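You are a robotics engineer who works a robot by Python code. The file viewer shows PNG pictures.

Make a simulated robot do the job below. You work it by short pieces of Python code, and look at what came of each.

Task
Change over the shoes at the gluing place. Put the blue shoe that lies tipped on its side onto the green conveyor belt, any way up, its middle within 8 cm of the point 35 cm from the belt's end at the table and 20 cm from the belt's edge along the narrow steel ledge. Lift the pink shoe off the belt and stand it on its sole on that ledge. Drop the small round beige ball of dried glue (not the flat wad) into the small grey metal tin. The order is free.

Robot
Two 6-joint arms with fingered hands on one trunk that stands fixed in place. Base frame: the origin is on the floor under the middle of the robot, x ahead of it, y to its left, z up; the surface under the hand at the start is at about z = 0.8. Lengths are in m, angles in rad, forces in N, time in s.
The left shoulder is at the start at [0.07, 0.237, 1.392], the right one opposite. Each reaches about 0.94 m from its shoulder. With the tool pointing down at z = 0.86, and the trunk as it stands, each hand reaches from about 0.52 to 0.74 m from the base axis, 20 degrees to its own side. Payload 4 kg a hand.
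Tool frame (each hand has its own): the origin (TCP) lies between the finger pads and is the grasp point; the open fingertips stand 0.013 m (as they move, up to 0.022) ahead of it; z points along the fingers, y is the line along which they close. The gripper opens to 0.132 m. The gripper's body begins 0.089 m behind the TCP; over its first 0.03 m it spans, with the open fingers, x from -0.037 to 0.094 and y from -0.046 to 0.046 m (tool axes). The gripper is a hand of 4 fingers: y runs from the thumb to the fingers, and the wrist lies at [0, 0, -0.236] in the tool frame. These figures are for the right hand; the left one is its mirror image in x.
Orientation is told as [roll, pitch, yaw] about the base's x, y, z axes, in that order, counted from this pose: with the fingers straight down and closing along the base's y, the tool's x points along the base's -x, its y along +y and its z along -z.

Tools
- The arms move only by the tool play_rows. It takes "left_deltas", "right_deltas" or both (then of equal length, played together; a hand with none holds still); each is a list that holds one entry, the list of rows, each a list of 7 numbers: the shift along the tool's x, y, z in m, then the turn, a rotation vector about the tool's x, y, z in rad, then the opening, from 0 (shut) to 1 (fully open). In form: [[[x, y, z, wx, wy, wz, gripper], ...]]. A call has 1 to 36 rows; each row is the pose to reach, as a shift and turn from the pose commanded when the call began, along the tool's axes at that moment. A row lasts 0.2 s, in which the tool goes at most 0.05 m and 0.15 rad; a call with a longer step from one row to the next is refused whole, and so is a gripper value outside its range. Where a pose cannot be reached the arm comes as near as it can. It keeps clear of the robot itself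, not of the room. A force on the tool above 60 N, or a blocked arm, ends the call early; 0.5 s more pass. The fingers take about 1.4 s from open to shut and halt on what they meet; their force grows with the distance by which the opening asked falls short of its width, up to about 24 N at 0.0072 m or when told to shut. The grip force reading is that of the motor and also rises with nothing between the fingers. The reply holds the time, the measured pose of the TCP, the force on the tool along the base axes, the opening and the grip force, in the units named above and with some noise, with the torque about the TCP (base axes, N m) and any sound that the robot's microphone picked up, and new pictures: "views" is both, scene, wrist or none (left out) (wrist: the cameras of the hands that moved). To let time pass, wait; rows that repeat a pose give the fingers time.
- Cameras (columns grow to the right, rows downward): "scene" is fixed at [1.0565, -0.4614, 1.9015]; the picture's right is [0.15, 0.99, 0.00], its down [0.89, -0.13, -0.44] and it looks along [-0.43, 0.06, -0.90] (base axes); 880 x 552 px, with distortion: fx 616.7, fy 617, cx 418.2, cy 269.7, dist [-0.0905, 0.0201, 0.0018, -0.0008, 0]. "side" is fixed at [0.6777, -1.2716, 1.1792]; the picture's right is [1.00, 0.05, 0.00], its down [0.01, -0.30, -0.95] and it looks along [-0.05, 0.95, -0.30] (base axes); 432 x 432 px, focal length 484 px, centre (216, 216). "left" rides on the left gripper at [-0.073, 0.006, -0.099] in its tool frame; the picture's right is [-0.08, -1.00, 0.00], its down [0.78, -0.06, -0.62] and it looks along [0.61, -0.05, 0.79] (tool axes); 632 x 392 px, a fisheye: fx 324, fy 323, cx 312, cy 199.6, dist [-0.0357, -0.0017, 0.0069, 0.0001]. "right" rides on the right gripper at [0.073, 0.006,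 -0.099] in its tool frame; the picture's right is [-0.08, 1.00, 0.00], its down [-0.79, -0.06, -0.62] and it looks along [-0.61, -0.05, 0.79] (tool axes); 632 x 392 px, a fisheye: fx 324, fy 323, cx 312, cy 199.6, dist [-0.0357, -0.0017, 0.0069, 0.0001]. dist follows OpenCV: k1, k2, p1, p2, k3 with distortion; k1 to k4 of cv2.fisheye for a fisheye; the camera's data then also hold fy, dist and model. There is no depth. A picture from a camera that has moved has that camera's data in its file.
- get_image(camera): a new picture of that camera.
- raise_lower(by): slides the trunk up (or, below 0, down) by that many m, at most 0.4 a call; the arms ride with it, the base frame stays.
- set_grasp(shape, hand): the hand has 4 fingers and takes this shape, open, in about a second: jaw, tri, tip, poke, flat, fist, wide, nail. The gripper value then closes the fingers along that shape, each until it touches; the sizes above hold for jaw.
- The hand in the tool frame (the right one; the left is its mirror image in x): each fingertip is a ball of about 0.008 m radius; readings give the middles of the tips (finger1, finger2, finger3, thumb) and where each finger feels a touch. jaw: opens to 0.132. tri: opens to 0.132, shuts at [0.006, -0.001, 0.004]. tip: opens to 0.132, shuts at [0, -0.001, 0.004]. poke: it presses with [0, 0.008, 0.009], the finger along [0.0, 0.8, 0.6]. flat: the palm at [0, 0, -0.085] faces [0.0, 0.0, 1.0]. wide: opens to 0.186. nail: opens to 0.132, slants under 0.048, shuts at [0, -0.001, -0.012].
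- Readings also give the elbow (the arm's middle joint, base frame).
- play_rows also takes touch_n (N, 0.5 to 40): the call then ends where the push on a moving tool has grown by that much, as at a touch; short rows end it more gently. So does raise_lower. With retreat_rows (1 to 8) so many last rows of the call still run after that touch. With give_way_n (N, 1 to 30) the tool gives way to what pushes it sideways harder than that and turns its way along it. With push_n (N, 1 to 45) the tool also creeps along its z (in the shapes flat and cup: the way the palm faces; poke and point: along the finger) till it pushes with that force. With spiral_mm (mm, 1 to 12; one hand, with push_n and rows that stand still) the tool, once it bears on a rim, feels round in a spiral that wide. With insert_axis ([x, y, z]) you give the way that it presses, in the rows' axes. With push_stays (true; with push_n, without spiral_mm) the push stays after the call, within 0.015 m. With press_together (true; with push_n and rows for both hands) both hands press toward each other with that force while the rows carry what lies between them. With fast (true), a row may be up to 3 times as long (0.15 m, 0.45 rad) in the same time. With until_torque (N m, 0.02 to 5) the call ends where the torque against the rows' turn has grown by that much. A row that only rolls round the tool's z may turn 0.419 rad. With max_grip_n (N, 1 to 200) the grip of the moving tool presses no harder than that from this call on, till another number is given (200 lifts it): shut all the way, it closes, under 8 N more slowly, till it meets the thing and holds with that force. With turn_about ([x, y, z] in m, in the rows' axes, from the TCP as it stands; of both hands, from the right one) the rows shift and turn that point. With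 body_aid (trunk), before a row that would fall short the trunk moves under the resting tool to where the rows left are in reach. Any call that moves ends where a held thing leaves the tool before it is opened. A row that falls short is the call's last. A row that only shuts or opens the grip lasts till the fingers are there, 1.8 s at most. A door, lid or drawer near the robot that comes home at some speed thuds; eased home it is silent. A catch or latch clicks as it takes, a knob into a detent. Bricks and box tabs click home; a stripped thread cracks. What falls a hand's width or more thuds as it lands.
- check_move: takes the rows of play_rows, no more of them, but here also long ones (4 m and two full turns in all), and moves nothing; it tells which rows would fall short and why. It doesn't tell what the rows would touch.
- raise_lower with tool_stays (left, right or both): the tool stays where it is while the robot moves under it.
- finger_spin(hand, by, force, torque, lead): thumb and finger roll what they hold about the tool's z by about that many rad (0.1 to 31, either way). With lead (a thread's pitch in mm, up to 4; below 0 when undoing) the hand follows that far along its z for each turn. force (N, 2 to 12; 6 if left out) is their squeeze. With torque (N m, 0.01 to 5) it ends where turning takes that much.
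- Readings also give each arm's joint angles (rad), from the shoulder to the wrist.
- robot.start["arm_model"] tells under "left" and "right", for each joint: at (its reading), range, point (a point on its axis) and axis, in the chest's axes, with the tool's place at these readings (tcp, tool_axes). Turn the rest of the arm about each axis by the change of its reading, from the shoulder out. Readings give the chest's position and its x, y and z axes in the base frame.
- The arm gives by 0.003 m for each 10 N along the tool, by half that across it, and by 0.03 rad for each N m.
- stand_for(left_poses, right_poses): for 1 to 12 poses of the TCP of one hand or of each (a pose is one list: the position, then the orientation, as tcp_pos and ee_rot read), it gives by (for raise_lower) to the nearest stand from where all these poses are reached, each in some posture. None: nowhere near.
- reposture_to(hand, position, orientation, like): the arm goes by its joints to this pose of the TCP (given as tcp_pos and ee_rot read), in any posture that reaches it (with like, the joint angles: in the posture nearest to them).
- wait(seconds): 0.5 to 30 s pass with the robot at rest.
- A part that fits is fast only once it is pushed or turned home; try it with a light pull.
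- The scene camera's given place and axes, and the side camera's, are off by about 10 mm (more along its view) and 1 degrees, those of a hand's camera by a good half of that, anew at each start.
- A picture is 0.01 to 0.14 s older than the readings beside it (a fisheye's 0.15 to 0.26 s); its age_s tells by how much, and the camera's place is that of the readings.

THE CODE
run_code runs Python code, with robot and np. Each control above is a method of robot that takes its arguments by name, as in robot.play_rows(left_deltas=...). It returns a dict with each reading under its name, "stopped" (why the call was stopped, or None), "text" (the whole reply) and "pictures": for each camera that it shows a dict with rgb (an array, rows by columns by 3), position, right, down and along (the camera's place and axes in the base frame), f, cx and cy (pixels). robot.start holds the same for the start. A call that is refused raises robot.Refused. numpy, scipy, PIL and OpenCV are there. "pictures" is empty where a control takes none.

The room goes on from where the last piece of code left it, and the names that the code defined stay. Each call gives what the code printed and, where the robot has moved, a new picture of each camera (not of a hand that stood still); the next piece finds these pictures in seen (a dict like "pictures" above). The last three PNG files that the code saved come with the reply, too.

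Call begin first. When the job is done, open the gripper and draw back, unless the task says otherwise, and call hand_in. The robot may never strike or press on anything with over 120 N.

Request:
begin()

```text
The code runs in /workdir/runs/start0.
clock: 0.0
left_tcp_pos: [0.6987, 0.237, 0.9314]
left_ee_rot: [-0.001, 0.0, 0.0]
left_ft_force: [0.3, -0.3, -0.7]
left_ft_torque: [0.02, 0.01, 0.02]
left_grip_width: 0.1319
left_finger_force: 0.2
left_shape: jaw
left_fingertips: [[-0.0232, 0.074, 0.0047], [0.0001, 0.0744, 0.0055], [0.0232, 0.0746, 0.0047], [0.0005, -0.0761, 0.0044]]
left_joint angles: [0.831, 0.0, 0.0, 0.815, 0.0, -1.648, 1.571]
left_elbow: [0.3565, 0.2369, 1.1716]
right_tcp_pos: [0.4288, -0.4553, 1.1373]
right_ee_rot: [0.001, 0.0, -0.001]
right_ft_force: [-0.4, -0.4, 0.0]
right_ft_torque: [0.03, -0.01, -0.04]
right_grip_width: 0.1319
right_finger_force: 0.1
right_shape: jaw
right_fingertips: [[0.0232, 0.0738, 0.0052], [0.0, 0.0742, 0.0049], [-0.0228, 0.0731, 0.0049], [-0.0002, -0.0753, 0.0034]]
right_joint angles: [-0.267, 1.909, 0.0, 2.046, -1.391, 1.18, 2.056]
right_elbow: [0.1305, -0.5748, 1.4969]
trunk travel left (down, up): [-0.875, 0.065]
chest position: [0.0012, -0.0005, 1.3936]
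chest axes: [[1.0, 0.0003, -0.0003], [-0.0003, 1.0, 0.0001], [0.0003, -0.0001, 1.0]]
at 0 s; pictures: scene, right, left, side
```

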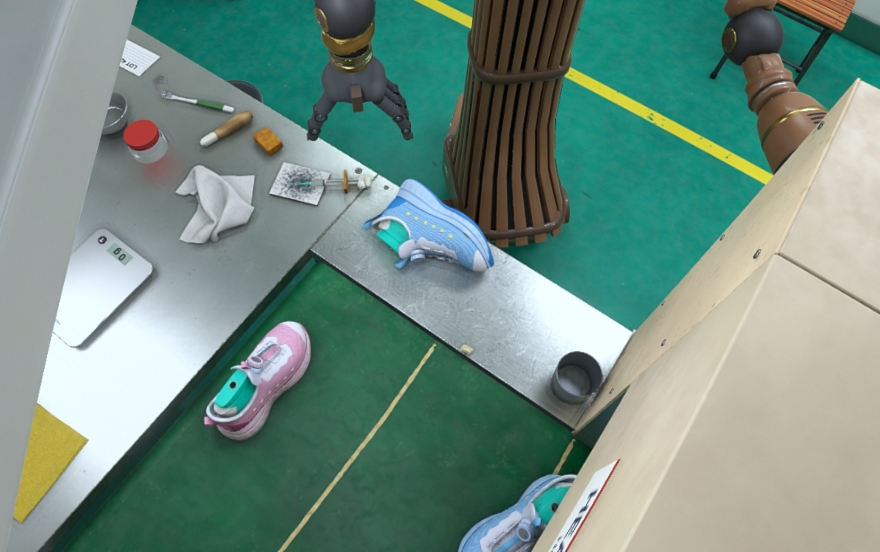

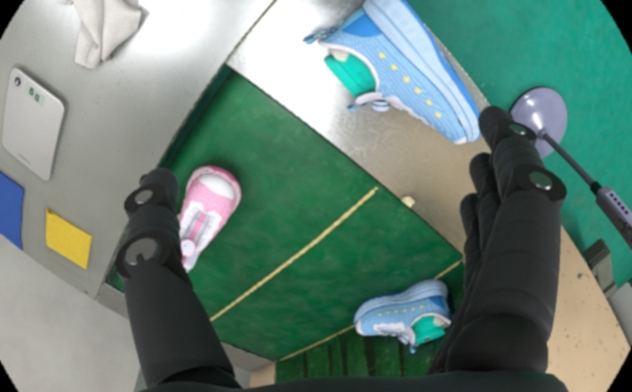

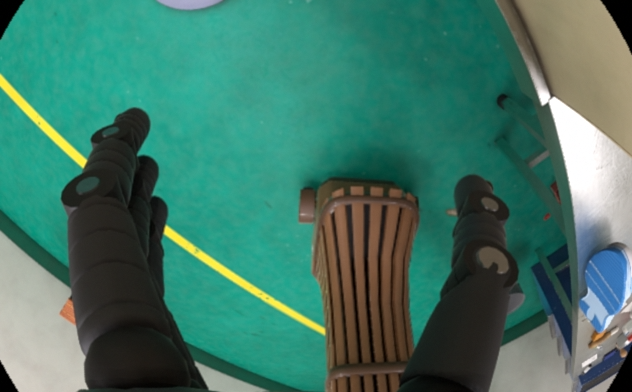

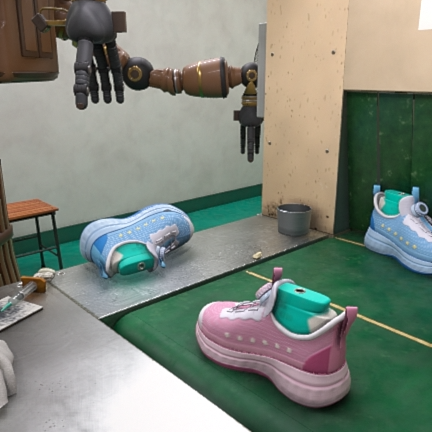

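```python
import numpy as np, cv2
from PIL import Image
S=robot.start
print(S.keys())
for k,p in S['pictures'].items():
    print(k,{a:(b if a!='rgb' else b.shape) for a,b in p.items()})
print(S['arm_model'])
def crop(p,box,s,name):
    im=Image.fromarray(p['rgb']).crop(box); im=im.resize((int(im.width*s),int(im.height*s)),Image.BICUBIC); im.save(name)
P=S['pictures']
crop(P['scene'],(250,130,650,450),3,'a.png')
crop(P['side'],(0,150,432,432),3,'b.png')
crop(P['right'],(150,0,550,392),2.5,'c.png')
```

```text
dict_keys(['stopped', 'text', 'clock', 'left_tcp_pos', 'left_ee_rot', 'left_ft_force', 'left_ft_torque', 'left_grip_width', 'left_finger_force', 'left_shape', 'left_fingertips', 'left_joint angles', 'left_elbow', 'right_tcp_pos', 'right_ee_rot', 'right_ft_force', 'right_ft_torque', 'right_grip_width', 'right_finger_force', 'right_shape', 'right_fingertips', 'right_joint angles', 'right_elbow', 'trunk travel left (down, up)', 'chest position', 'chest axes', 'pictures', 'arm_model'])
scene {'position': array([ 1.0565, -0.4614,  1.9015]), 'right': array([0.1466, 0.9892, 0.    ]), 'down': array([ 0.8903, -0.132 , -0.4359]), 'along': array([-0.4312,  0.0639, -0.9   ]), 'f': 616.7, 'cx': 418.2, 'cy': 269.7, 'fy': 617.0, 'dist': array([-0.0905,  0.0201,  0.0018, -0.0008,  0.    ]), 'model': 'radial', 'age_s': 0.109, 'rgb': (552, 880, 3)}
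right {'position': array([ 0.3538, -0.4489,  1.2356]), 'right': array([7.770e-02, 9.969e-01, 2.000e-04]), 'down': array([ 0.7851, -0.0612,  0.6163]), 'along': array([ 0.6145, -0.0477, -0.7876]), 'f': 324.0, 'cx': 312.0, 'cy': 199.6, 'fy': 323.0, 'dist': array([-0.0357, -0.0017,  0.0069,  0.0001]), 'model': 'fisheye', 'age_s': 0.183, 'rgb': (392, 632, 3)}
left {'position': array([0.7726, 0.2431, 1.0316]), 'right': array([ 0.0762, -0.9971, -0.    ]), 'down': array([-0.7852, -0.06  ,  0.6163]), 'along': array([-0.6145, -0.047 , -0.7875]), 'f': 324.0, 'cx': 312.0, 'cy': 199.6, 'fy': 323.0, 'dist': array([-0.0357, -0.0017,  0.0069,  0.0001]), 'model': 'fisheye', 'age_s': 0.2, 'rgb': (392, 632, 3)}
side {'position': array([ 0.6777, -1.2716,  1.1792]), 'right': array([0.9988, 0.0482, 0.    ]), 'down': array([ 0.0143, -0.2965, -0.9549]), 'along': array([-0.0461,  0.9538, -0.2969]), 'f': 483.9, 'cx': 216.0, 'cy': 216.0, 'age_s': 0.065, 'rgb': (432, 432, 3)}
{'left': {'at': [0.83113, -0.00017, 0.0, 0.81594, -0.0007, -1.64689, 1.57027], 'range': [[-1.15192, 2.96706], [-0.40143, 2.56563], [0.0, 0.0], [0.03491, 2.51327], [-2.86234, 2.86234], [-2.00713, 2.00713], [-3.00197, 3.00197]], 'point': [[0.0695, 0.1639, 0.0003], [0.0695, 0.2368, 0.0003], [0.149, 0.2368, -0.0722], [0.3554, 0.2367, -0.2181], [0.4668, 0.2367, -0.241], [0.6984, 0.2366, -0.2232], [0.6984, 0.2367, -0.2782]], 'axis': [[0.0, -1.0, 0.0001], [0.6739, 0.0, 0.7389], [0.0, 0.0, 0.0], [-0.0002, -1.0, 0.0002], [-0.9971, 0.0002, -0.0764], [-0.0001, -1.0, -0.0004], [-0.0004, -0.0004, 1.0]], 'slides': [False, False, False, False, False, False, False], 'tcp': [0.6985, 0.2367, -0.4596], 'tool_axes': [[-1.0, 0.0007, -0.0004], [0.0007, 1.0, 0.0004], [0.0004, 0.0004, -1.0]]}, 'right': {'at': [-0.26721, 1.90956, 0.0, 2.04518, -1.39173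, 1.17949, 2.0553], 'range': [[-1.15192, 2.96706], [-0.40143, 2.56563], [0.0, 0.0], [0.03491, 2.51327], [-2.86234, 2.86234], [-2.00713, 2.00713], [-3.00197, 3.00197]], 'point': [[0.0695, -0.1637, 0.0003], [0.0695, -0.2366, 0.0003], [0.079, -0.338, 0.0348], [0.1311, -0.5746, 0.107], [0.2368, -0.5538, 0.0705], [0.4268, -0.4537, -0.0181], [0.4268, -0.4537, -0.0731]], 'axis': [[0.0, -1.0, 0.0001], [-0.9646, 0.0, 0.2638], [0.0, 0.0, 0.0], [0.2488, 0.3324, 0.9097], [0.818, 0.4308, -0.3811], [-0.466, 0.8848, -0.0001], [0.0003, 0.0001, -1.0]], 'slides': [False, False, False, False, False, False, False], 'tcp': [0.4269, -0.4537, -0.2544], 'tool_axes': [[-1.0, -0.0002, -0.0003], [-0.0002, 1.0, 0.0001], [0.0003, 0.0001, -1.0]]}}
at 0 s; pictures: a.png, b.png, c.png
```

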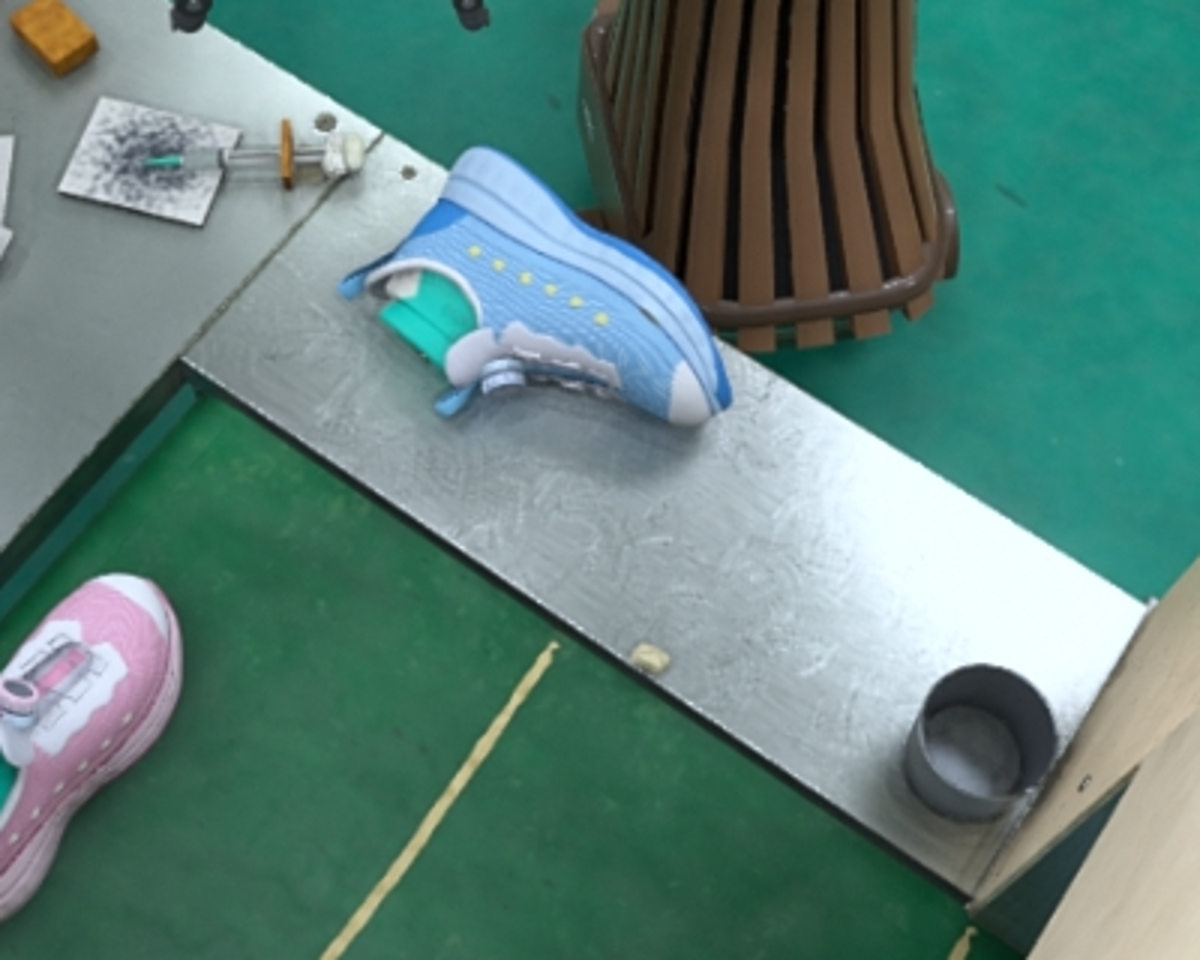

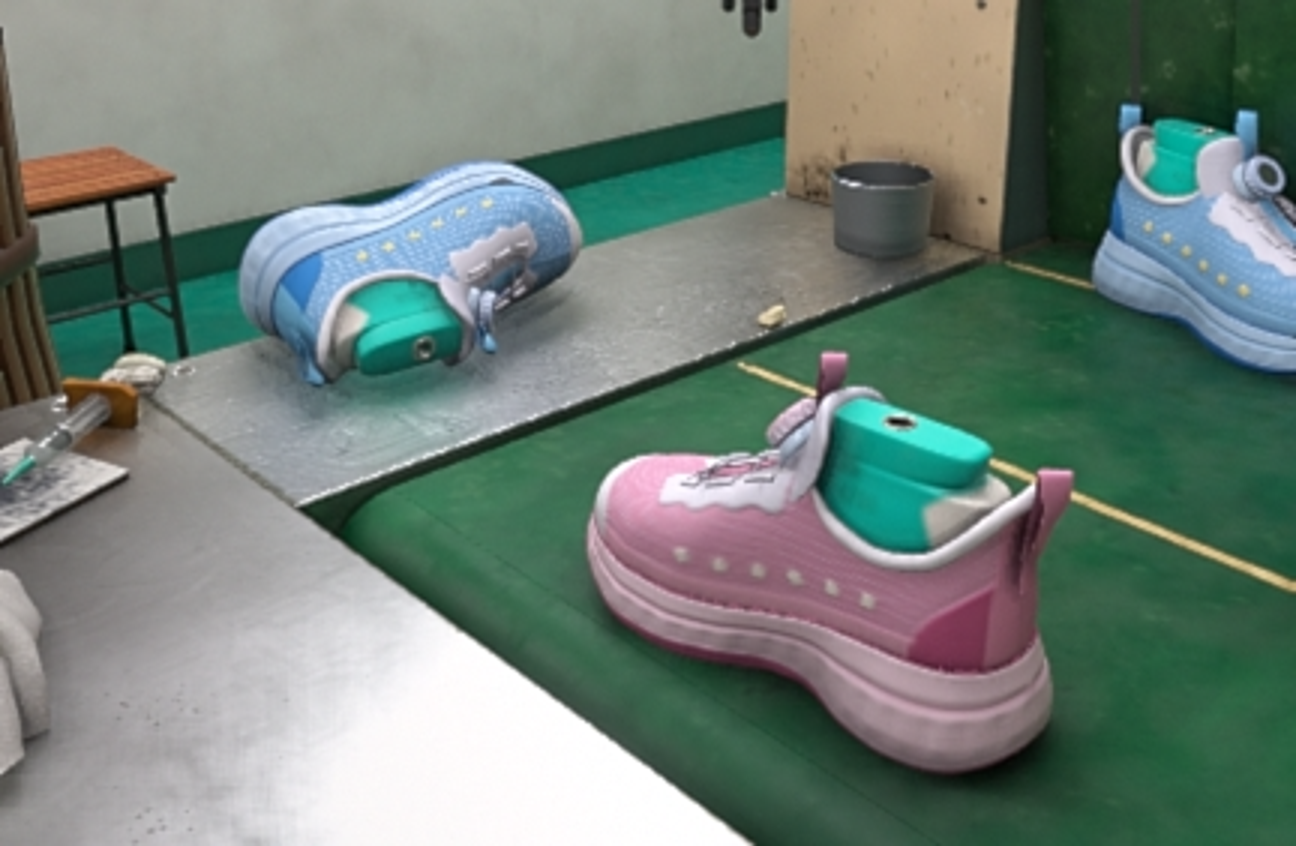

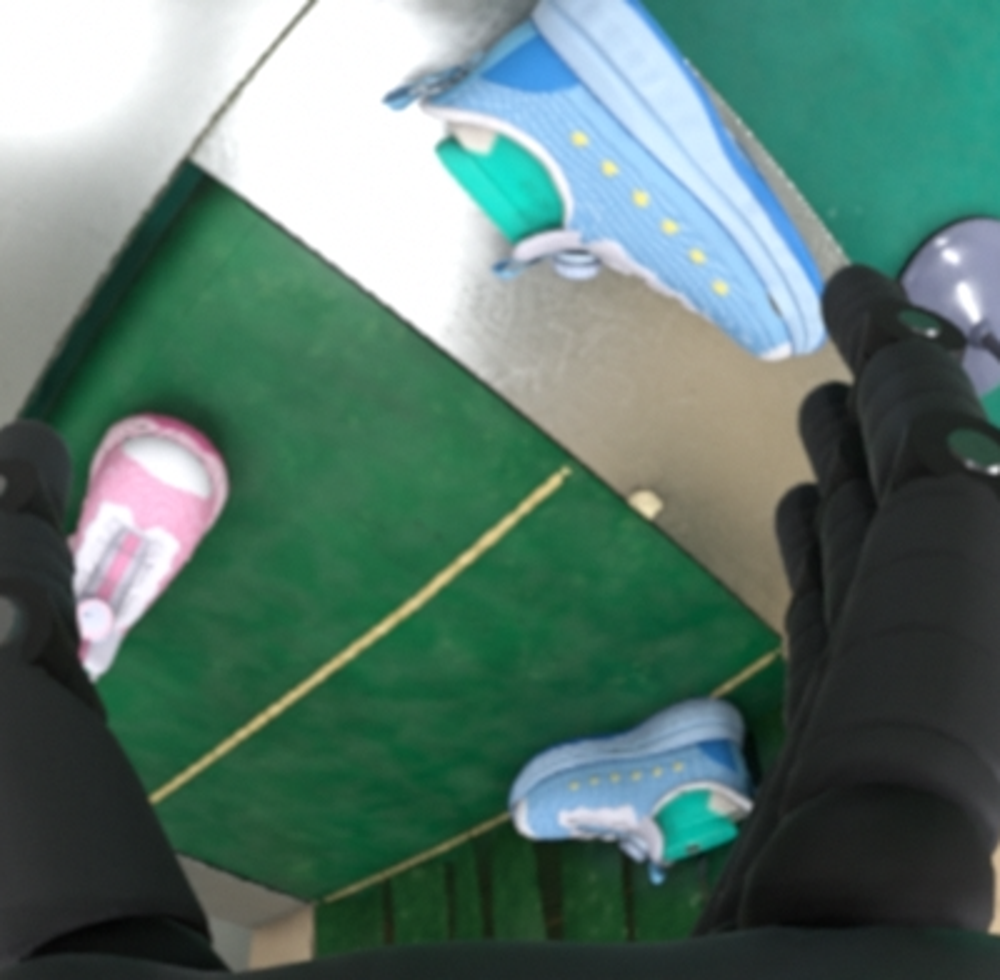

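```python
from scipy.spatial.transform import Rotation as Rot
def ray(p,u,v):
    K=np.array([[p['f'],0,p['cx']],[0,p.get('fy',p['f']),p['cy']],[0,0,1.]])
    pt=np.array([[[u,v]]],float)
    m=p.get('model')
    if m=='fisheye': x,y=cv2.fisheye.undistortPoints(pt,K,np.array(p['dist'],float))[0,0]
    elif m=='radial': x,y=cv2.undistortPoints(pt,K,np.array(p['dist'],float))[0,0]
    else: x,y=(u-p['cx'])/p['f'],(v-p['cy'])/p['f']
    d=x*np.array(p['right'])+y*np.array(p['down'])+np.array(p['along'])
    return np.array(p['position'],float),d/np.linalg.norm(d)
def proj(p,X):
    X=np.atleast_2d(np.array(X,float))-p['position']
    c=np.stack([X@p['right'],X@p['down'],X@p['along']],1)
    K=np.array([[p['f'],0,p['cx']],[0,p.get('fy',p['f']),p['cy']],[0,0,1.]])
    m=p.get('model')
    if m=='fisheye': o=cv2.fisheye.projectPoints(c[None],np.zeros(3),np.zeros(3),K,np.array(p['dist'],float))[0]
    else: o=cv2.projectPoints(c,np.zeros(3),np.zeros(3),K,np.array(p.get('dist',np.zeros(5)),float))[0]
    return o.reshape(-1,2)
def onz(p,u,v,z):
    o,d=ray(p,u,v); return o+d*(z-o[2])/d[2]
def tri(*obs):
    A=np.zeros((3,3));b=np.zeros(3);rs=[]
    for p,u,v in obs:
        o,d=ray(p,u,v);M=np.eye(3)-np.outer(d,d);A+=M;b+=M@o;rs.append((o,M))
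    X=np.linalg.solve(A,b)
    return X.round(4),[round(float(np.linalg.norm(M@(X-o))),4) for o,M in rs]
np.set_printoptions(precision=4,suppress=True)
sc,sd,rt=P['scene'],P['side'],P['right']
A=lambda u,v:(sc,250+u/3,130+v/3)
B=lambda u,v:(sd,u/3,150+v/3)
C=lambda u,v:(rt,150+u/2.5,v/2.5)
print('corner',tri(A(182,358),B(298,505),C(188,158)))
print('bit ledge',tri(A(650,658),B(772,316),C(645,503)))
print('line end',tri(A(555,645),B(738,365),C(567,470)))
print('bit2',tri(A(345,152),B(135,368)))
print('tin top',tri(A(985,730),B(884,173)))
print('ledge far corner',tri(A(970,905),B(1000,255)))
print('ledge far outer',tri(A(1150,603),B(782,195)))
print('blue heel tab',tri(A(347,290),B(314,378),C(392,100)))
print('blue tongue tab',tri(A(445,408),B(489,346),C(500,270)))
print('pink hole',tri((sc,233,385),B(900,421)))
print('pink heeltab',tri((sc,208,421),B(1055,472)))
crop(sc,(330,150,400,210),12,'a.png')
crop(sd,(10,250,80,300),12,'b.png')
crop(sc,(180,300,340,460),6,'c.png')
```

```text
corner (array([ 0.4502, -0.5854,  0.7895]), [0.0081, 0.0057, 0.0064])
bit ledge (array([ 0.7119, -0.3124,  0.7979]), [0.0084, 0.0079, 0.0069])
line end (array([ 0.689 , -0.3683,  0.7839]), [0.0079, 0.0064, 0.0068])
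bit2 (array([ 0.3184, -0.4643,  0.8156]), [0.0042, 0.0042])
tin top (array([ 0.805 , -0.1406,  0.8542]), [0.0088, 0.0088])
ledge far corner (array([ 0.8956, -0.1588,  0.7927]), [0.0116, 0.0116])
ledge far outer (array([0.7277, 0.0056, 0.7912]), [0.0122, 0.0122])
blue heel tab (array([ 0.4272, -0.4675,  0.8115]), [0.009, 0.0071, 0.0073])
blue tongue tab (array([ 0.5272, -0.4152,  0.8133]), [0.0083, 0.007, 0.0065])
pink hole (array([ 0.7514, -0.7241,  0.9155]), [0.0038, 0.0038])
pink heeltab (array([ 0.8052, -0.7662,  0.9158]), [0.0036, 0.0036])
at 0 s; pictures: a.png, b.png, c.png
```

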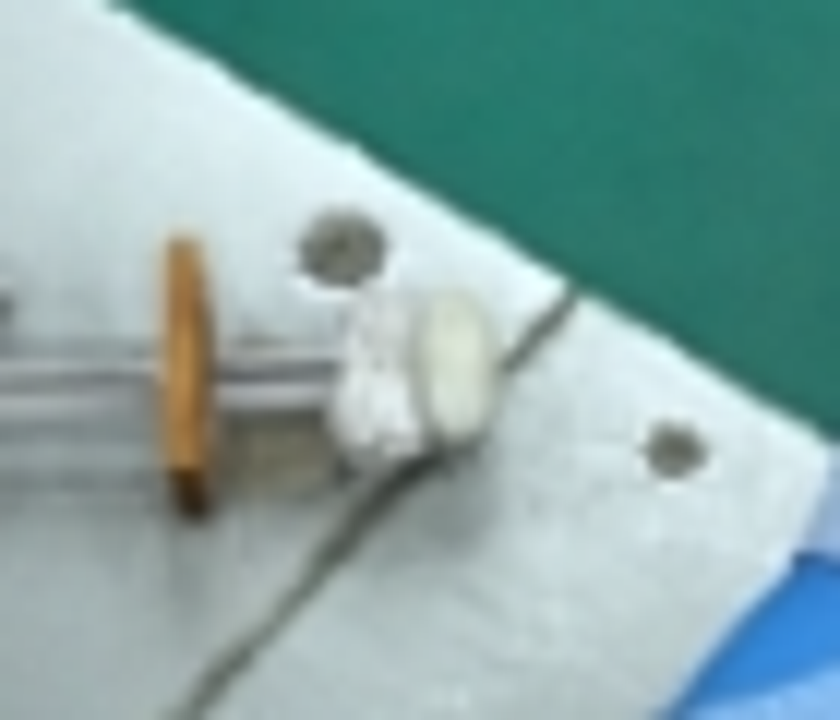

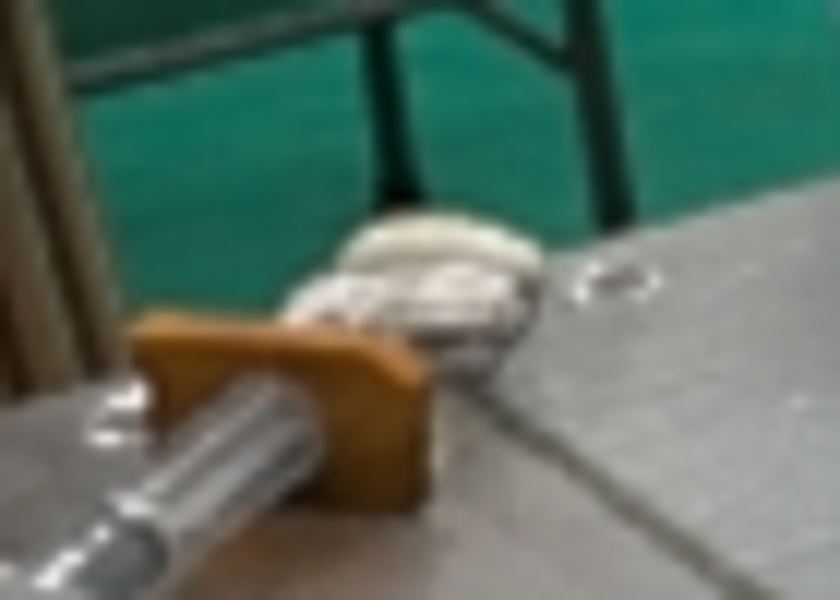

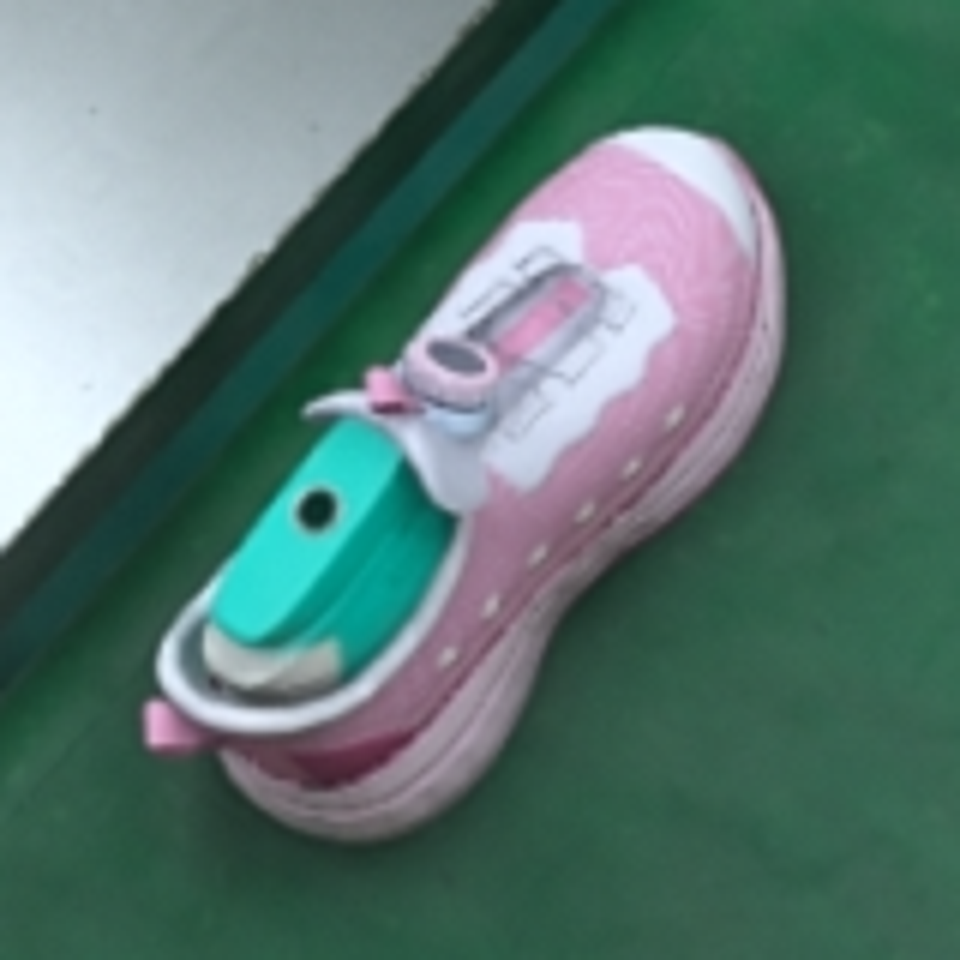

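```python
R0=np.diag([-1.,1,-1])
def eul2R(e): return Rot.from_euler('xyz',e).as_matrix()@R0
def R2eul(R): return Rot.from_matrix(R@R0).as_euler('xyz')
last=dict(S)
def upd(r):
    global last
    last={**last,**r}; return r
def pose(h='right'): return np.array(last[h+'_tcp_pos'],float),eul2R(last[h+'_ee_rot'])
def show(r=None,h='right'):
    r=r or last
    print('t',r['clock'],'stop',r['stopped'],'| pos',np.array(r[h+'_tcp_pos']),'rot',np.array(r[h+'_ee_rot']),'F',np.array(r[h+'_ft_force']),'T',np.array(r[h+'_ft_torque']),'w',r[h+'_grip_width'],'gf',r[h+'_finger_force'],'elb',np.array(r[h+'_elbow']),'chest',r['chest position'][2])
    extra=[l for l in r['text'].split('\n') if not l.startswith(('left_','right_','clock','chest','trunk'))]
    if extra: print('   ',extra)
def mkrows(p0,Ra,wps,g0,step=0.025,astep=0.08):
    rows=[];pp,RR,gg=p0,Ra,g0
    for (p,R,g) in wps:
        p=np.array(p,float)
        rv=Rot.from_matrix(RR.T@R).as_rotvec()
        n=int(max(1,np.ceil(np.linalg.norm(p-pp)/step),np.ceil(np.linalg.norm(rv)/astep)))
        for i in range(1,n+1):
            t=i/n;pi=pp+(p-pp)*t;Ri=RR@Rot.from_rotvec(rv*t).as_matrix()
            rows.append([*(Ra.T@(pi-p0)),*Rot.from_matrix(Ra.T@Ri).as_rotvec(),gg+(g-gg)*t])
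        pp,RR,gg=p,R,g
    return [[float(x) for x in r] for r in rows]
G={'right':1.0,'left':1.0}
def go(p=None,R=None,g=None,h='right',step=0.025,astep=0.08,hold=0,quiet=False,**kw):
    p0,Ra=pose(h)
    p=p0 if p is None else p; R=Ra if R is None else R; g=G[h] if g is None else g
    rows=mkrows(p0,Ra,[(p,R,g)],G[h],step,astep); rows+= [rows[-1]]*hold
    assert len(rows)<=36,len(rows)
    r=upd(robot.play_rows(**{h+'_deltas':[rows]},**kw)); G[h]=g
    if not quiet: show(r,h)
    return r
def chk(wps,h='right'):
    p0,Ra=pose(h)
    rows=mkrows(p0,Ra,[(p,R,G[h]) for p,R in wps],G[h],0.06,0.25)
    r=robot.check_move(**{h+'_deltas':[rows]}); print(r['text']); return r
def save(p,name,s=2,box=None):
    crop(p,box or (0,0,p['rgb'].shape[1],p['rgb'].shape[0]),s,name)
for z in (1.2,1.3,1.35,1.4,1.45,1.5): print(z,onz(sc,860,80,z),onz(sc,778,254,z),onz(sc,880,305,z))
print('tin2',onz(sc,113,110,0.84),'jar',onz(sc,142,134,0.88))
for n,(u,v) in dict(corner=(310.7,249.3),far=(573.3,431.7),outer=(633.3,331),outer0=(377.7,174.5),tab2=(20,552),line0=(435,345),line1=(278,552)).items(): print(n,onz(sc,u,v,0.8))
r=chk([([0.62,-0.36,1.0],eul2R([0,0,0]))])
print(r.keys())
save(sc,'a.png',5,(80,10,300,260))
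```

```text
1.2 [0.491  0.3324 1.2   ] [0.7668 0.0626 1.2   ] [0.8572 0.1722 1.2   ]
1.3 [0.5716 0.2192 1.3   ] [ 0.8081 -0.0121  1.3   ] [0.8856 0.0819 1.3   ]
1.35 [0.6119 0.1626 1.35  ] [ 0.8287 -0.0494  1.35  ] [0.8998 0.0367 1.35  ]
1.4 [0.6522 0.106  1.4   ] [ 0.8494 -0.0868  1.4   ] [ 0.914  -0.0084  1.4   ]
1.45 [0.6925 0.0495 1.45  ] [ 0.87   -0.1241  1.45  ] [ 0.9282 -0.0536  1.45  ]
1.5 [ 0.7328 -0.0071  1.5   ] [ 0.8907 -0.1615  1.5   ] [ 0.9424 -0.0987  1.5   ]
tin2 [ 0.0496 -1.0088  0.84  ] jar [ 0.1659 -0.9191  0.88  ]
corner [ 0.4515 -0.5915  0.8   ]
far [ 0.8855 -0.1571  0.8   ]
outer [0.7179 0.0055 0.8   ]
outer0 [ 0.2909 -0.436   0.8   ]
tab2 [ 0.9542 -1.128   0.8   ]
line0 [ 0.6885 -0.375   0.8   ]
line1 [ 1.007  -0.6882  0.8   ]
right hand would fall short: row 3, 4, 5 (row 3: joint 2 at its end (1 is at the shoulder); short by 0.033 m and 0.0 rad; another posture of the arm reaches the last pose; with body_aid the robot looks for a place from which the rows are in reach)
right fingertips at the last pose, as now bent (base frame): [[0.595, -0.284, 0.995], [0.618, -0.284, 0.995], [0.641, -0.284, 0.995], [0.618, -0.433, 0.996]]
dict_keys(['stopped', 'text', 'right hand would fall short', 'right fingertips at the last pose, as now bent (base frame)', 'pictures'])
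at 0 s; pictures: scene, side, a.png
```

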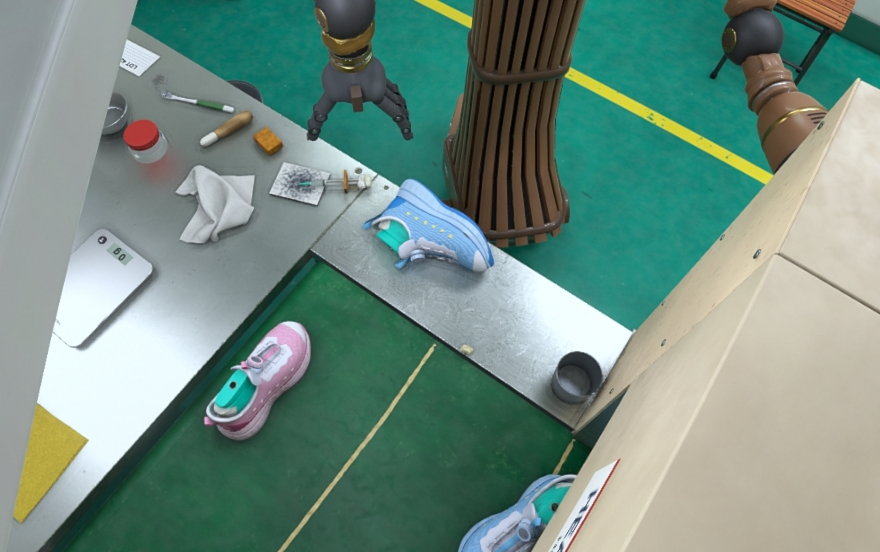

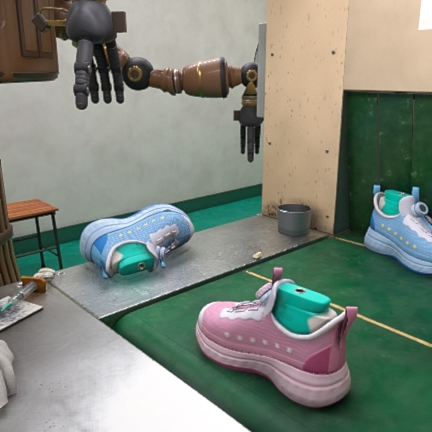

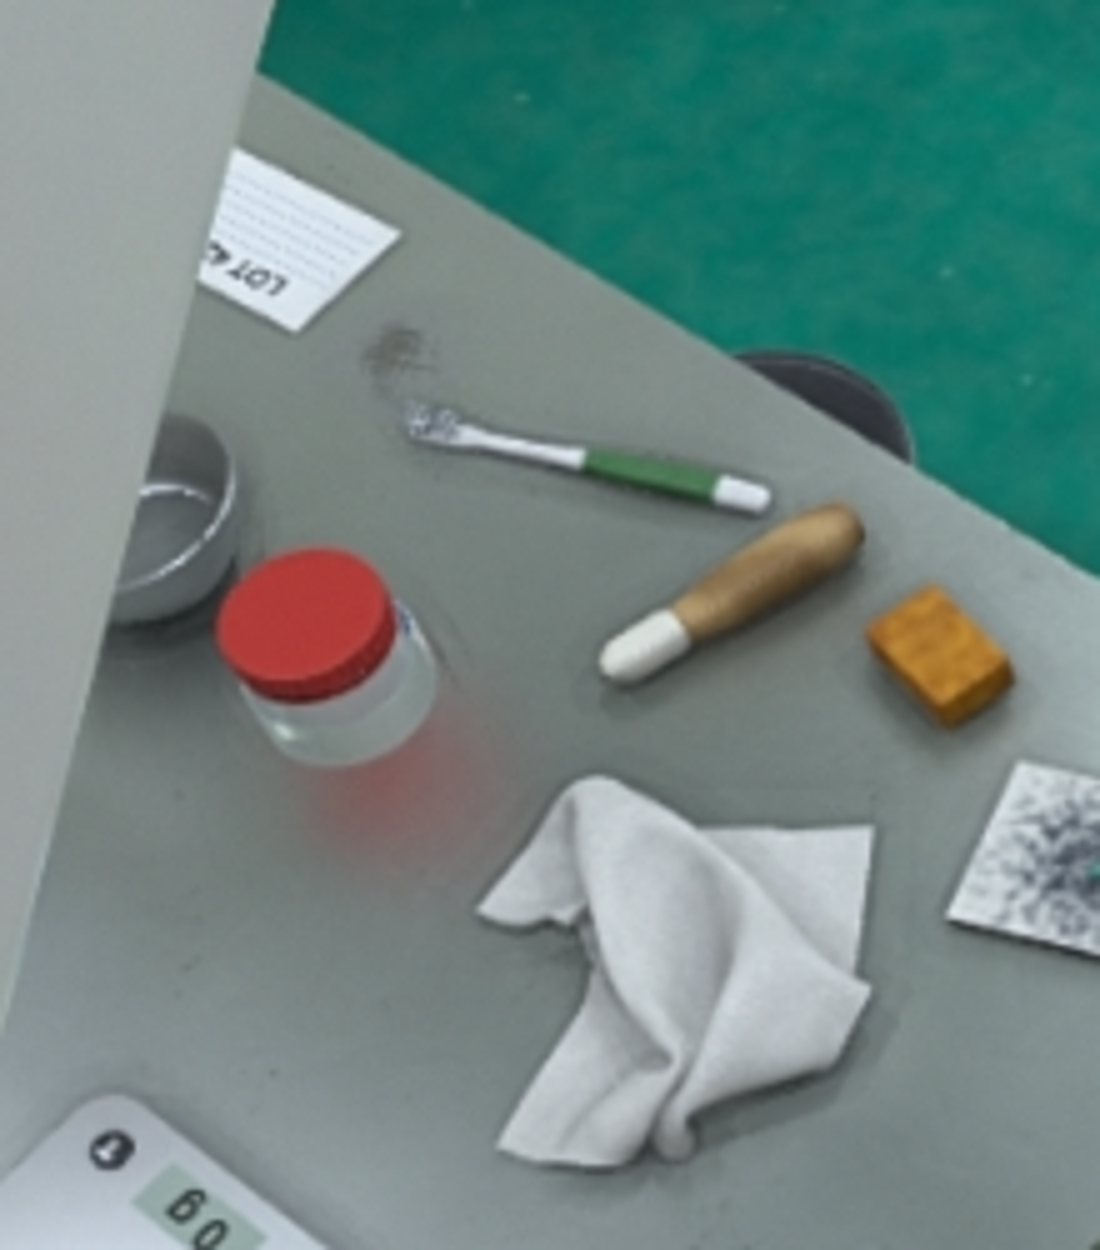

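```python
from scipy.optimize import least_squares
AM=S['arm_model']
def fk(q,h='right',cz=None):
    m=AM[h]; cz=last['chest position'][2] if cz is None else cz
    R=np.eye(3);t=np.zeros(3);pts=[]
    for i in range(7):
        a=np.array(m['axis'][i]);p=np.array(m['point'][i])
        pts.append(R@p+t)
        if np.linalg.norm(a)<.5: continue
        Ri=Rot.from_rotvec(a/np.linalg.norm(a)*(q[i]-m['at'][i])).as_matrix()
        t=t+R@(p-Ri@p);R=R@Ri
    off=np.array([0.0012,-0.0005,cz])
    return R@np.array(m['tcp'])+t+off,R@np.array(m['tool_axes']).T,np.array(pts)+off
idx=[0,1,3,4,5,6]
def ik1(p,R,q0,h='right',cz=None):
    rg=np.array(AM[h]['range'])[idx]
    def f(x):
        q=np.zeros(7);q[idx]=x;a,b,_=fk(q,h,cz)
        return np.r_[a-p,0.2*Rot.from_matrix(R.T@b).as_rotvec()]
    s=least_squares(f,np.clip(np.array(q0)[idx],rg[:,0]+1e-3,rg[:,1]-1e-3),bounds=(rg[:,0],rg[:,1]),max_nfev=60)
    q=np.zeros(7);q[idx]=s.x
    return q,np.linalg.norm(s.fun)
def ikall(p,R,h='right',cz=None,n=14):
    rg=np.array(AM[h]['range']);rs=np.random.RandomState(0);out=[];best=9
    for i in range(n):
        q,e=ik1(np.array(p),R,rs.uniform(rg[:,0],rg[:,1]),h,cz);best=min(best,e)
        if e<1e-3 and not any(np.abs(q-o).max()<.05 for o in out): out.append(q)
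    return out,best
print(fk(last['right_joint angles']))
import time;t=time.time()
for p,e,cz in [([0.62,-0.36,1.0],[0,0,0],1.39),([0.62,-0.36,1.0],[0,0,0],1.25),([0.712,-0.312,0.81],[0,0,0],1.2),([0.712,-0.312,0.81],[0,0,0],1.1),([0.47,-0.39,0.84],[0,0,-0.8],1.39),([0.47,-0.39,0.84],[0,0,-0.8],1.2)]:
    o,b=ikall(p,eul2R(e),cz=cz);print(p,e,cz,round(b,4))
    for q in o: print('   ',q.round(2),fk(q,cz=cz)[2][3])
print(time.time()-t)
```

```text
(array([ 0.4278, -0.4537,  1.1391]), array([[-1.    ,  0.0002, -0.0005],
       [ 0.0002,  1.    ,  0.0012],
       [ 0.0005,  0.0012, -1.    ]]), array([[ 0.0707, -0.1642,  1.3939],
       [ 0.0707, -0.2371,  1.3939],
       [ 0.0802, -0.3385,  1.4283],
       [ 0.1322, -0.5752,  1.5004],
       [ 0.2379, -0.5543,  1.4639],
       [ 0.4278, -0.454 ,  1.3754],
       [ 0.4278, -0.4539,  1.3204]]))
[0.62, -0.36, 1.0] [0, 0, 0] 1.39 0.0
    [ 0.62  0.27  0.    1.36  0.24 -1.98 -1.63] [ 0.296  -0.3328  1.1267]
[0.62, -0.36, 1.0] [0, 0, 0] 1.25 0.0601
[0.712, -0.312, 0.81] [0, 0, 0] 1.2 0.0
    [ 0.92  0.12  0.    0.85  0.08 -1.77 -1.65] [ 0.3723 -0.2813  1.0092]
[0.712, -0.312, 0.81] [0, 0, 0] 1.1 0.0
    [ 1.01  0.13  0.    0.98  0.08 -1.99 -1.65] [ 0.3879 -0.2837  0.9371]
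[0.47, -0.39, 0.84] [0, 0, -0.8] 1.39 0.0
    [ 0.08  0.42  0.    1.61 -2.72  1.68  2.39] [ 0.1271 -0.3827  1.0662]
    [ 0.08  0.42  0.    1.61  0.42 -1.68 -0.75] [ 0.1271 -0.3826  1.0662]
[0.47, -0.39, 0.84] [0, 0, -0.8] 1.2 0.0105
7.769049882888794
at 0 s; pictures: none, as the robot has not moved
```

```python
def rotm(a,t):
    a=np.array(a)/np.linalg.norm(a);K=np.array([[0,-a[2],a[1]],[a[2],0,-a[0]],[-a[1],a[0],0]])
    return np.eye(3)+np.sin(t)*K+(1-np.cos(t))*K@K
def sub1(a,x,y):
    a=np.array(a)/np.linalg.norm(a);x=x-a*(a@x);y=y-a*(a@y)
    return np.arctan2(a@np.cross(x,y),x@y)
def sub2(a1,a2,x,y):
    a1=np.array(a1)/np.linalg.norm(a1);a2=np.array(a2)/np.linalg.norm(a2);c=a1@a2
    al=(c*(a2@x)-a1@y)/(c*c-1);be=(c*(a1@y)-a2@x)/(c*c-1);n=np.cross(a1,a2)
    g2=(x@x-al*al-be*be-2*al*be*c)/(n@n)
    if g2<0: return []
    o=[]
    for s in (1,-1):
        z=al*a1+be*a2+s*np.sqrt(g2)*n;o.append((sub1(a1,z,y),sub1(a2,x,z)))
    return o
def ika(p,R,h='right',cz=None,lim=True):
    m=AM[h];cz=last['chest position'][2] if cz is None else cz
    pt=np.array(m['point']);ax=np.array(m['axis']);at=np.array(m['at']);rg=np.array(m['range'])
    W=np.array(p)-R[:,2]*0.2363-np.array([0.0012,-0.0005,cz])-pt[1]
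    e=pt[3]-pt[1];f=pt[5]-pt[3];a=ax[3]/np.linalg.norm(ax[3])
    ep=e-a*(a@e);fp=f-a*(a@f)
    c=(W@W-e@e-f@f-2*(a@e)*(a@f))/(2*np.linalg.norm(ep)*np.linalg.norm(fp))
    if abs(c)>1: return []
    t0=sub1(a,fp,ep);out=[]
    for s in (1,-1):
        t4=t0+s*np.arccos(c);R4=rotm(a,t4)
        for t1,t2 in sub2(ax[0],ax[1],e+R4@f,W):
            Rr=(rotm(ax[0],t1)@rotm(ax[1],t2)@R4).T@R@np.array(m['tool_axes'])
            a7=ax[6]/np.linalg.norm(ax[6])
            for t5,t6 in sub2(ax[4],ax[5],a7,Rr@a7):
                R7=(rotm(ax[4],t5)@rotm(ax[5],t6)).T@Rr;t7=sub1(a7,ax[5],R7@ax[5])
                q=at+np.array([t1,t2,0,t4,t5,t6,t7]);q=(q+np.pi)%(2*np.pi)-np.pi
                mg=min((q-rg[:,0])[idx].min(),(rg[:,1]-q)[idx].min())
                if mg>0 or not lim: out.append((q,mg))
    return out
def rep(p,R,cz=None,h='right'):
    if np.ndim(R)==1: R=eul2R(R)
    o=ika(p,R,h,cz);print(np.array(p),R2eul(R).round(2),cz,'' if o else 'NONE')
    for q,mg in o: print('    ',q.round(2),'mg %.2f'%mg,'elb',fk(q,h,cz)[2][3].round(2))
rep(*pose())
for cz in (1.39,1.3,1.2,1.1,1.0):
    rep([0.62,-0.36,1.0],[0,0,0],cz);rep([0.62,-0.36,1.0],[0,-0.3,0],cz);rep([0.712,-0.312,0.805],[0,0,0],cz);rep([0.47,-0.39,0.84],[0,0,-0.8],cz)
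```

```text
[ 0.4288 -0.4553  1.1373] [ 0.  0. -0.] None 
     [ 0.16  1.23  0.    2.04  1.34 -1.87 -1.11] mg 0.14 elb [ 0.12 -0.57  1.28]
     [ 0.16  1.23  0.    2.04 -1.8   1.87  2.03] mg 0.14 elb [ 0.12 -0.57  1.28]
     [-0.28  1.91  0.    2.04  1.75 -1.17 -1.09] mg 0.47 elb [ 0.13 -0.57  1.5 ]
     [-0.28  1.91  0.    2.04 -1.39  1.17  2.05] mg 0.47 elb [ 0.13 -0.57  1.5 ]
[ 0.62 -0.36  1.  ] [0. 0. 0.] 1.39 
     [ 0.62  0.27  0.    1.36  0.24 -1.98 -1.63] mg 0.02 elb [ 0.3  -0.33  1.13]
[ 0.62 -0.36  1.  ] [ 0.  -0.3  0. ] 1.39 
     [ 0.41  0.35  0.    1.65  0.35 -1.75 -1.54] mg 0.25 elb [ 0.23 -0.36  1.09]
     [ 0.41  0.35  0.    1.65 -2.79  1.75  1.6 ] mg 0.07 elb [ 0.23 -0.36  1.09]
[ 0.712 -0.312  0.805] [0. 0. 0.] 1.39 NONE
[ 0.47 -0.39  0.84] [ 0.   0.  -0.8] 1.39 
     [ 0.08  0.42  0.    1.61  0.42 -1.68 -0.75] mg 0.32 elb [ 0.13 -0.38  1.07]
     [ 0.08  0.42  0.    1.61 -2.72  1.68  2.39] mg 0.14 elb [ 0.13 -0.38  1.07]
[ 0.62 -0.36  1.  ] [0. 0. 0.] 1.3 NONE
[ 0.62 -0.36  1.  ] [ 0.  -0.3  0. ] 1.3 
     [ 0.54  0.38  0.    1.74  0.4  -1.96 -1.51] mg 0.05 elb [ 0.27 -0.37  1.03]
     [ 0.54  0.38  0.    1.74 -2.74  1.96  1.64] mg 0.05 elb [ 0.27 -0.37  1.03]
[ 0.712 -0.312  0.805] [0. 0. 0.] 1.3 
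     [ 0.96  0.11  0.    0.46  0.06 -1.43 -1.67] mg 0.43 elb [ 0.38 -0.28  1.12]
[ 0.47 -0.39  0.84] [ 0.   0.  -0.8] 1.3 
     [ 0.12  0.52  0.    1.81  0.54 -1.89 -0.65] mg 0.12 elb [ 0.14 -0.41  0.99]
     [ 0.12  0.52  0.    1.81 -2.6   1.89  2.49] mg 0.12 elb [ 0.14 -0.41  0.99]
[ 0.62 -0.36  1.  ] [0. 0. 0.] 1.2 NONE
[ 0.62 -0.36  1.  ] [ 0.  -0.3  0. ] 1.2 NONE
[ 0.712 -0.312  0.805] [0. 0. 0.] 1.2 
     [ 0.92  0.12  0.    0.84  0.08 -1.76 -1.65] mg 0.25 elb [ 0.37 -0.28  1.01]
[ 0.47 -0.39  0.84] [ 0.   0.  -0.8] 1.2 
     [-0.83  2.52  0.    1.95  2.11 -0.48 -0.28] mg 0.05 elb [ 0.31 -0.45  1.37]
     [-0.83  2.52  0.    1.95 -1.03  0.48  2.86] mg 0.05 elb [ 0.31 -0.45  1.37]
[ 0.62 -0.36  1.  ] [0. 0. 0.] 1.1 NONE
[ 0.62 -0.36  1.  ] [ 0.  -0.3  0. ] 1.1 NONE
[ 0.712 -0.312  0.805] [0. 0. 0.] 1.1 
     [ 1.    0.13  0.    0.97  0.08 -1.98 -1.65] mg 0.03 elb [ 0.39 -0.28  0.94]
[ 0.47 -0.39  0.84] [ 0.   0.  -0.8] 1.1 
     [-0.55  2.46  0.    2.01  2.18 -0.72 -0.35] mg 0.11 elb [ 0.24 -0.46  1.32]
     [-0.55  2.46  0.    2.01 -0.96  0.72  2.79] mg 0.11 elb [ 0.24 -0.46  1.32]
[ 0.62 -0.36  1.  ] [0. 0. 0.] 1.0 NONE
[ 0.62 -0.36  1.  ] [ 0.  -0.3  0. ] 1.0 NONE
[ 0.712 -0.312  0.805] [0. 0. 0.] 1.0 NONE
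[ 0.47 -0.39  0.84] [ 0.   0.  -0.8] 1.0 
     [-0.31  2.48  0.    1.99  2.33 -0.94 -0.46] mg 0.09 elb [ 0.19 -0.46  1.26]
     [-0.31  2.48  0.    1.99 -0.81  0.94  2.68] mg 0.09 elb [ 0.19 -0.46  1.26]
at 0 s; pictures: none, as the robot has not moved
```

```python
tp=[0.53,-0.45,1.08];te=[0,-0.35,0]
rep(tp,te)
q0=np.array(last['right_joint angles']);q1=[q for q,m in ika(tp,eul2R(te)) if q[5]<0 and q[1]<1.5][0]
for t in np.linspace(0,1,11):
    a,b,c=fk(q0+(q1-q0)*t);print(a,b[:,2],c[3])
r=upd(robot.reposture_to(hand='right',position=tp,orientation=te,like=[float(x) for x in q1]));show(r);print(r['right_joint angles'])
```

```text
[ 0.53 -0.45  1.08] [ 0.   -0.35  0.  ] None 
     [ 0.15  0.96  0.    1.95  0.94 -1.6  -1.26] mg 0.41 elb [ 0.13 -0.53  1.2 ]
     [ 0.15  0.96  0.    1.95 -2.21  1.6   1.88] mg 0.41 elb [ 0.13 -0.53  1.2 ]
     [-0.63  2.18  0.    1.95  1.54 -0.47 -0.84] mg 0.39 elb [ 0.22 -0.53  1.54]
     [-0.63  2.18  0.    1.95 -1.6   0.47  2.31] mg 0.39 elb [ 0.22 -0.53  1.54]
[ 0.4278 -0.4537  1.1391] [-0.0005  0.0012 -1.    ] [ 0.1322 -0.5752  1.5004]
[ 0.4762 -0.3757  1.157 ] [ 0.2166  0.3697 -0.9035] [ 0.1205 -0.5849  1.4712]
[ 0.532  -0.3293  1.2093] [ 0.4616  0.5966 -0.6565] [ 0.1111 -0.5915  1.4405]
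[ 0.5855 -0.3266  1.2741] [ 0.6924  0.6299 -0.3519] [ 0.1044 -0.595   1.4087]
[ 0.628  -0.3652  1.3263] [ 0.872   0.4798 -0.0973] [ 0.1004 -0.5952  1.3764]
[ 0.6539 -0.4288  1.3459] [0.9765 0.2144 0.0213] [ 0.0992 -0.5922  1.3439]
[ 0.6615 -0.4936  1.3246] [ 0.9974 -0.0651 -0.0323] [ 0.1008 -0.5861  1.3117]
[ 0.6511 -0.5361  1.2685] [ 0.9368 -0.2601 -0.2341] [ 0.1051 -0.5768  1.2804]
[ 0.6244 -0.5416  1.1948] [ 0.8018 -0.3085 -0.5119] [ 0.112  -0.5644  1.2504]
[ 0.5833 -0.5089  1.1257] [ 0.6005 -0.2047 -0.773 ] [ 0.1213 -0.5491  1.2222]
[ 0.5301 -0.4501  1.0801] [ 0.3429 -0.     -0.9394] [ 0.1329 -0.5311  1.1961]
t 7.4 stop None | pos [ 0.5311 -0.4492  1.08  ] rot [ 0.    -0.351 -0.007] F [0.2 0.1 0.3] T [ 0.   -0.04  0.02] w 0.1319 gf 0.0 elb [ 0.131  -0.5293  1.1925] chest 1.3916
[0.161, 0.96, 0.0, 1.953, 0.935, -1.604, -1.257]
at 7 s; pictures: scene, right, side
```

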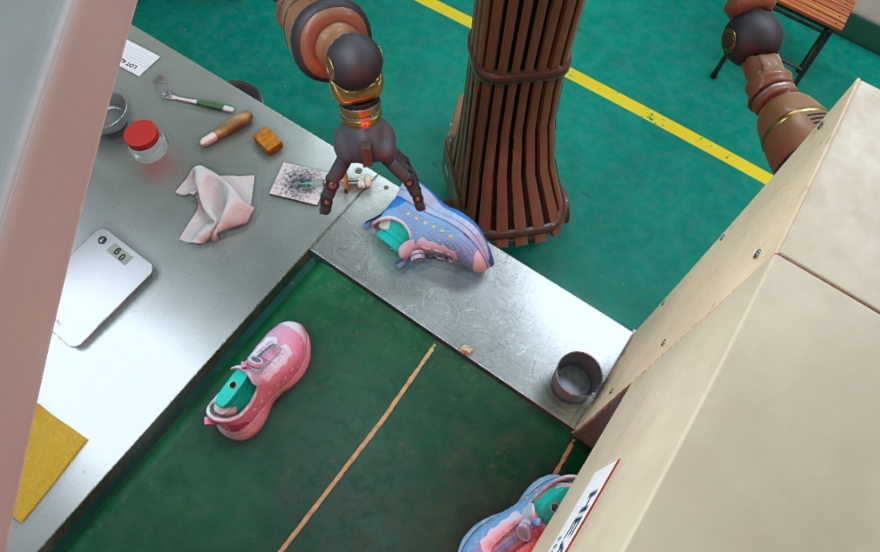

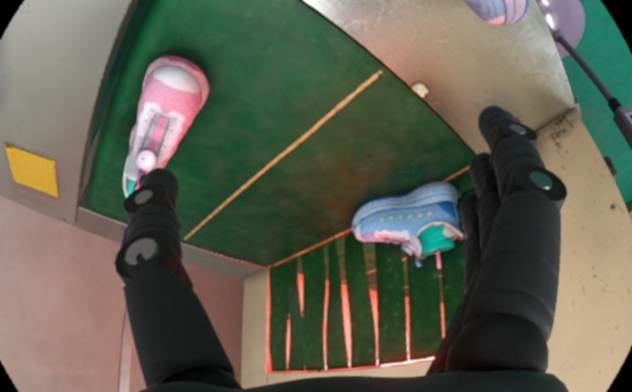

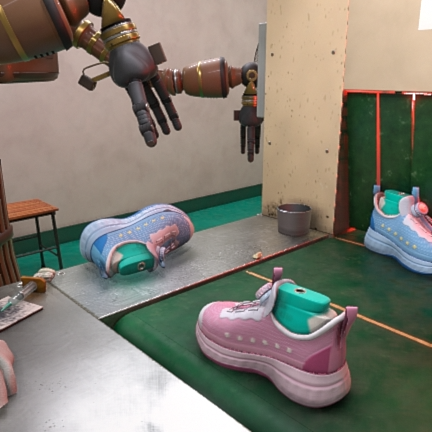

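```python
V={'v1':dict(seen)}
def near(p,R,q0,cz=None,h='right'):
    o=ika(p,R,h,cz,lim=False)
    if not o: return None,-9
    return min(o,key=lambda x:np.abs(x[0]-q0).sum())
def path(wps,cz=None,start=None,h='right',n=6):
    p0,Ra=pose(h) if start is None else start; q=np.array(last[h+'_joint angles'])
    for p,R in wps:
        if np.ndim(R)==1: R=eul2R(R)
        p=np.array(p);rv=Rot.from_matrix(Ra.T@R).as_rotvec();ms=[]
        for t in np.linspace(0,1,n+1)[1:]:
            qq,m=near(p0+(p-p0)*t,Ra@Rot.from_rotvec(rv*t).as_matrix(),q,cz,h);ms.append(round(m,2))
            if qq is not None:q=qq
        print(p,R2eul(R).round(2),'margins',np.array(ms),'q',q.round(2),'elb',fk(q,h,cz)[2][3].round(2));p0,Ra=p,R
path([([0.64,-0.36,0.97],[0,-0.15,0]),([0.68,-0.33,0.90],[0,-0.1,0])])
path([([0.64,-0.36,0.97],[0,-0.15,0]),([0.68,-0.33,0.90],[0,-0.1,0])],cz=1.33)
go([0.64,-0.36,0.97],eul2R([0,-0.15,0]))
V['v2']=robot.get_image(camera='right')['pictures']
go([0.68,-0.33,0.90],eul2R([0,-0.1,0]))
V['v3']=robot.get_image(camera='right')['pictures']
save(V['v2']['right'],'a.png',2)
p=V['v3']['right'];u,v=proj(p,[0.712,-0.312,0.805])[0];print(u,v)
save(p,'b.png',8,(int(u-50),int(v-50),int(u+50),int(v+50)))
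```

```text
[ 0.64 -0.36  0.97] [ 0.   -0.15  0.  ] margins [0.28 0.21 0.18 0.18 0.2  0.23] q [ 0.54  0.27  0.    1.38  0.26 -1.78 -1.62] elb [ 0.28 -0.33  1.11]
[ 0.68 -0.33  0.9 ] [ 0.  -0.1  0. ] margins [0.26 0.29 0.32 0.36 0.4  0.44] q [ 0.67  0.16  0.    0.99  0.14 -1.56 -1.66] elb [ 0.32 -0.3   1.13]
[ 0.64 -0.36  0.97] [ 0.   -0.15  0.  ] margins [0.15 0.08 0.05 0.04 0.06 0.08] q [ 0.6   0.29  0.    1.47  0.28 -1.92 -1.6 ] elb [ 0.29 -0.34  1.07]
[ 0.68 -0.33  0.9 ] [ 0.  -0.1  0. ] margins [0.11 0.14 0.17 0.21 0.24 0.28] q [ 0.69  0.18  0.    1.13  0.15 -1.73 -1.65] elb [ 0.32 -0.3   1.08]
t 9.6 stop None | pos [ 0.6379 -0.3591  0.971 ] rot [ 0.005 -0.15   0.005] F [-1.2  0.1 -0.7] T [-0.01  0.    0.04] w 0.1319 gf 0.1 elb [ 0.2748 -0.3351  1.1132] chest 1.3916
    ["right joints allow a turn about the tool's z of: [4.538, -1.222]"]
t 11.1 stop None | pos [ 0.6812 -0.3313  0.8986] rot [-0.004 -0.103  0.   ] F [-0.9  0.6 -0.1] T [-0.02 -0.02 -0.04] w 0.1319 gf 0.1 elb [ 0.3149 -0.2955  1.137 ] chest 1.3916
    ["right joints allow a turn about the tool's z of: [4.538, -1.222]"]
344.0652240210515 132.3396693487571
at 11 s; pictures: scene, right, side, a.png, b.png
```

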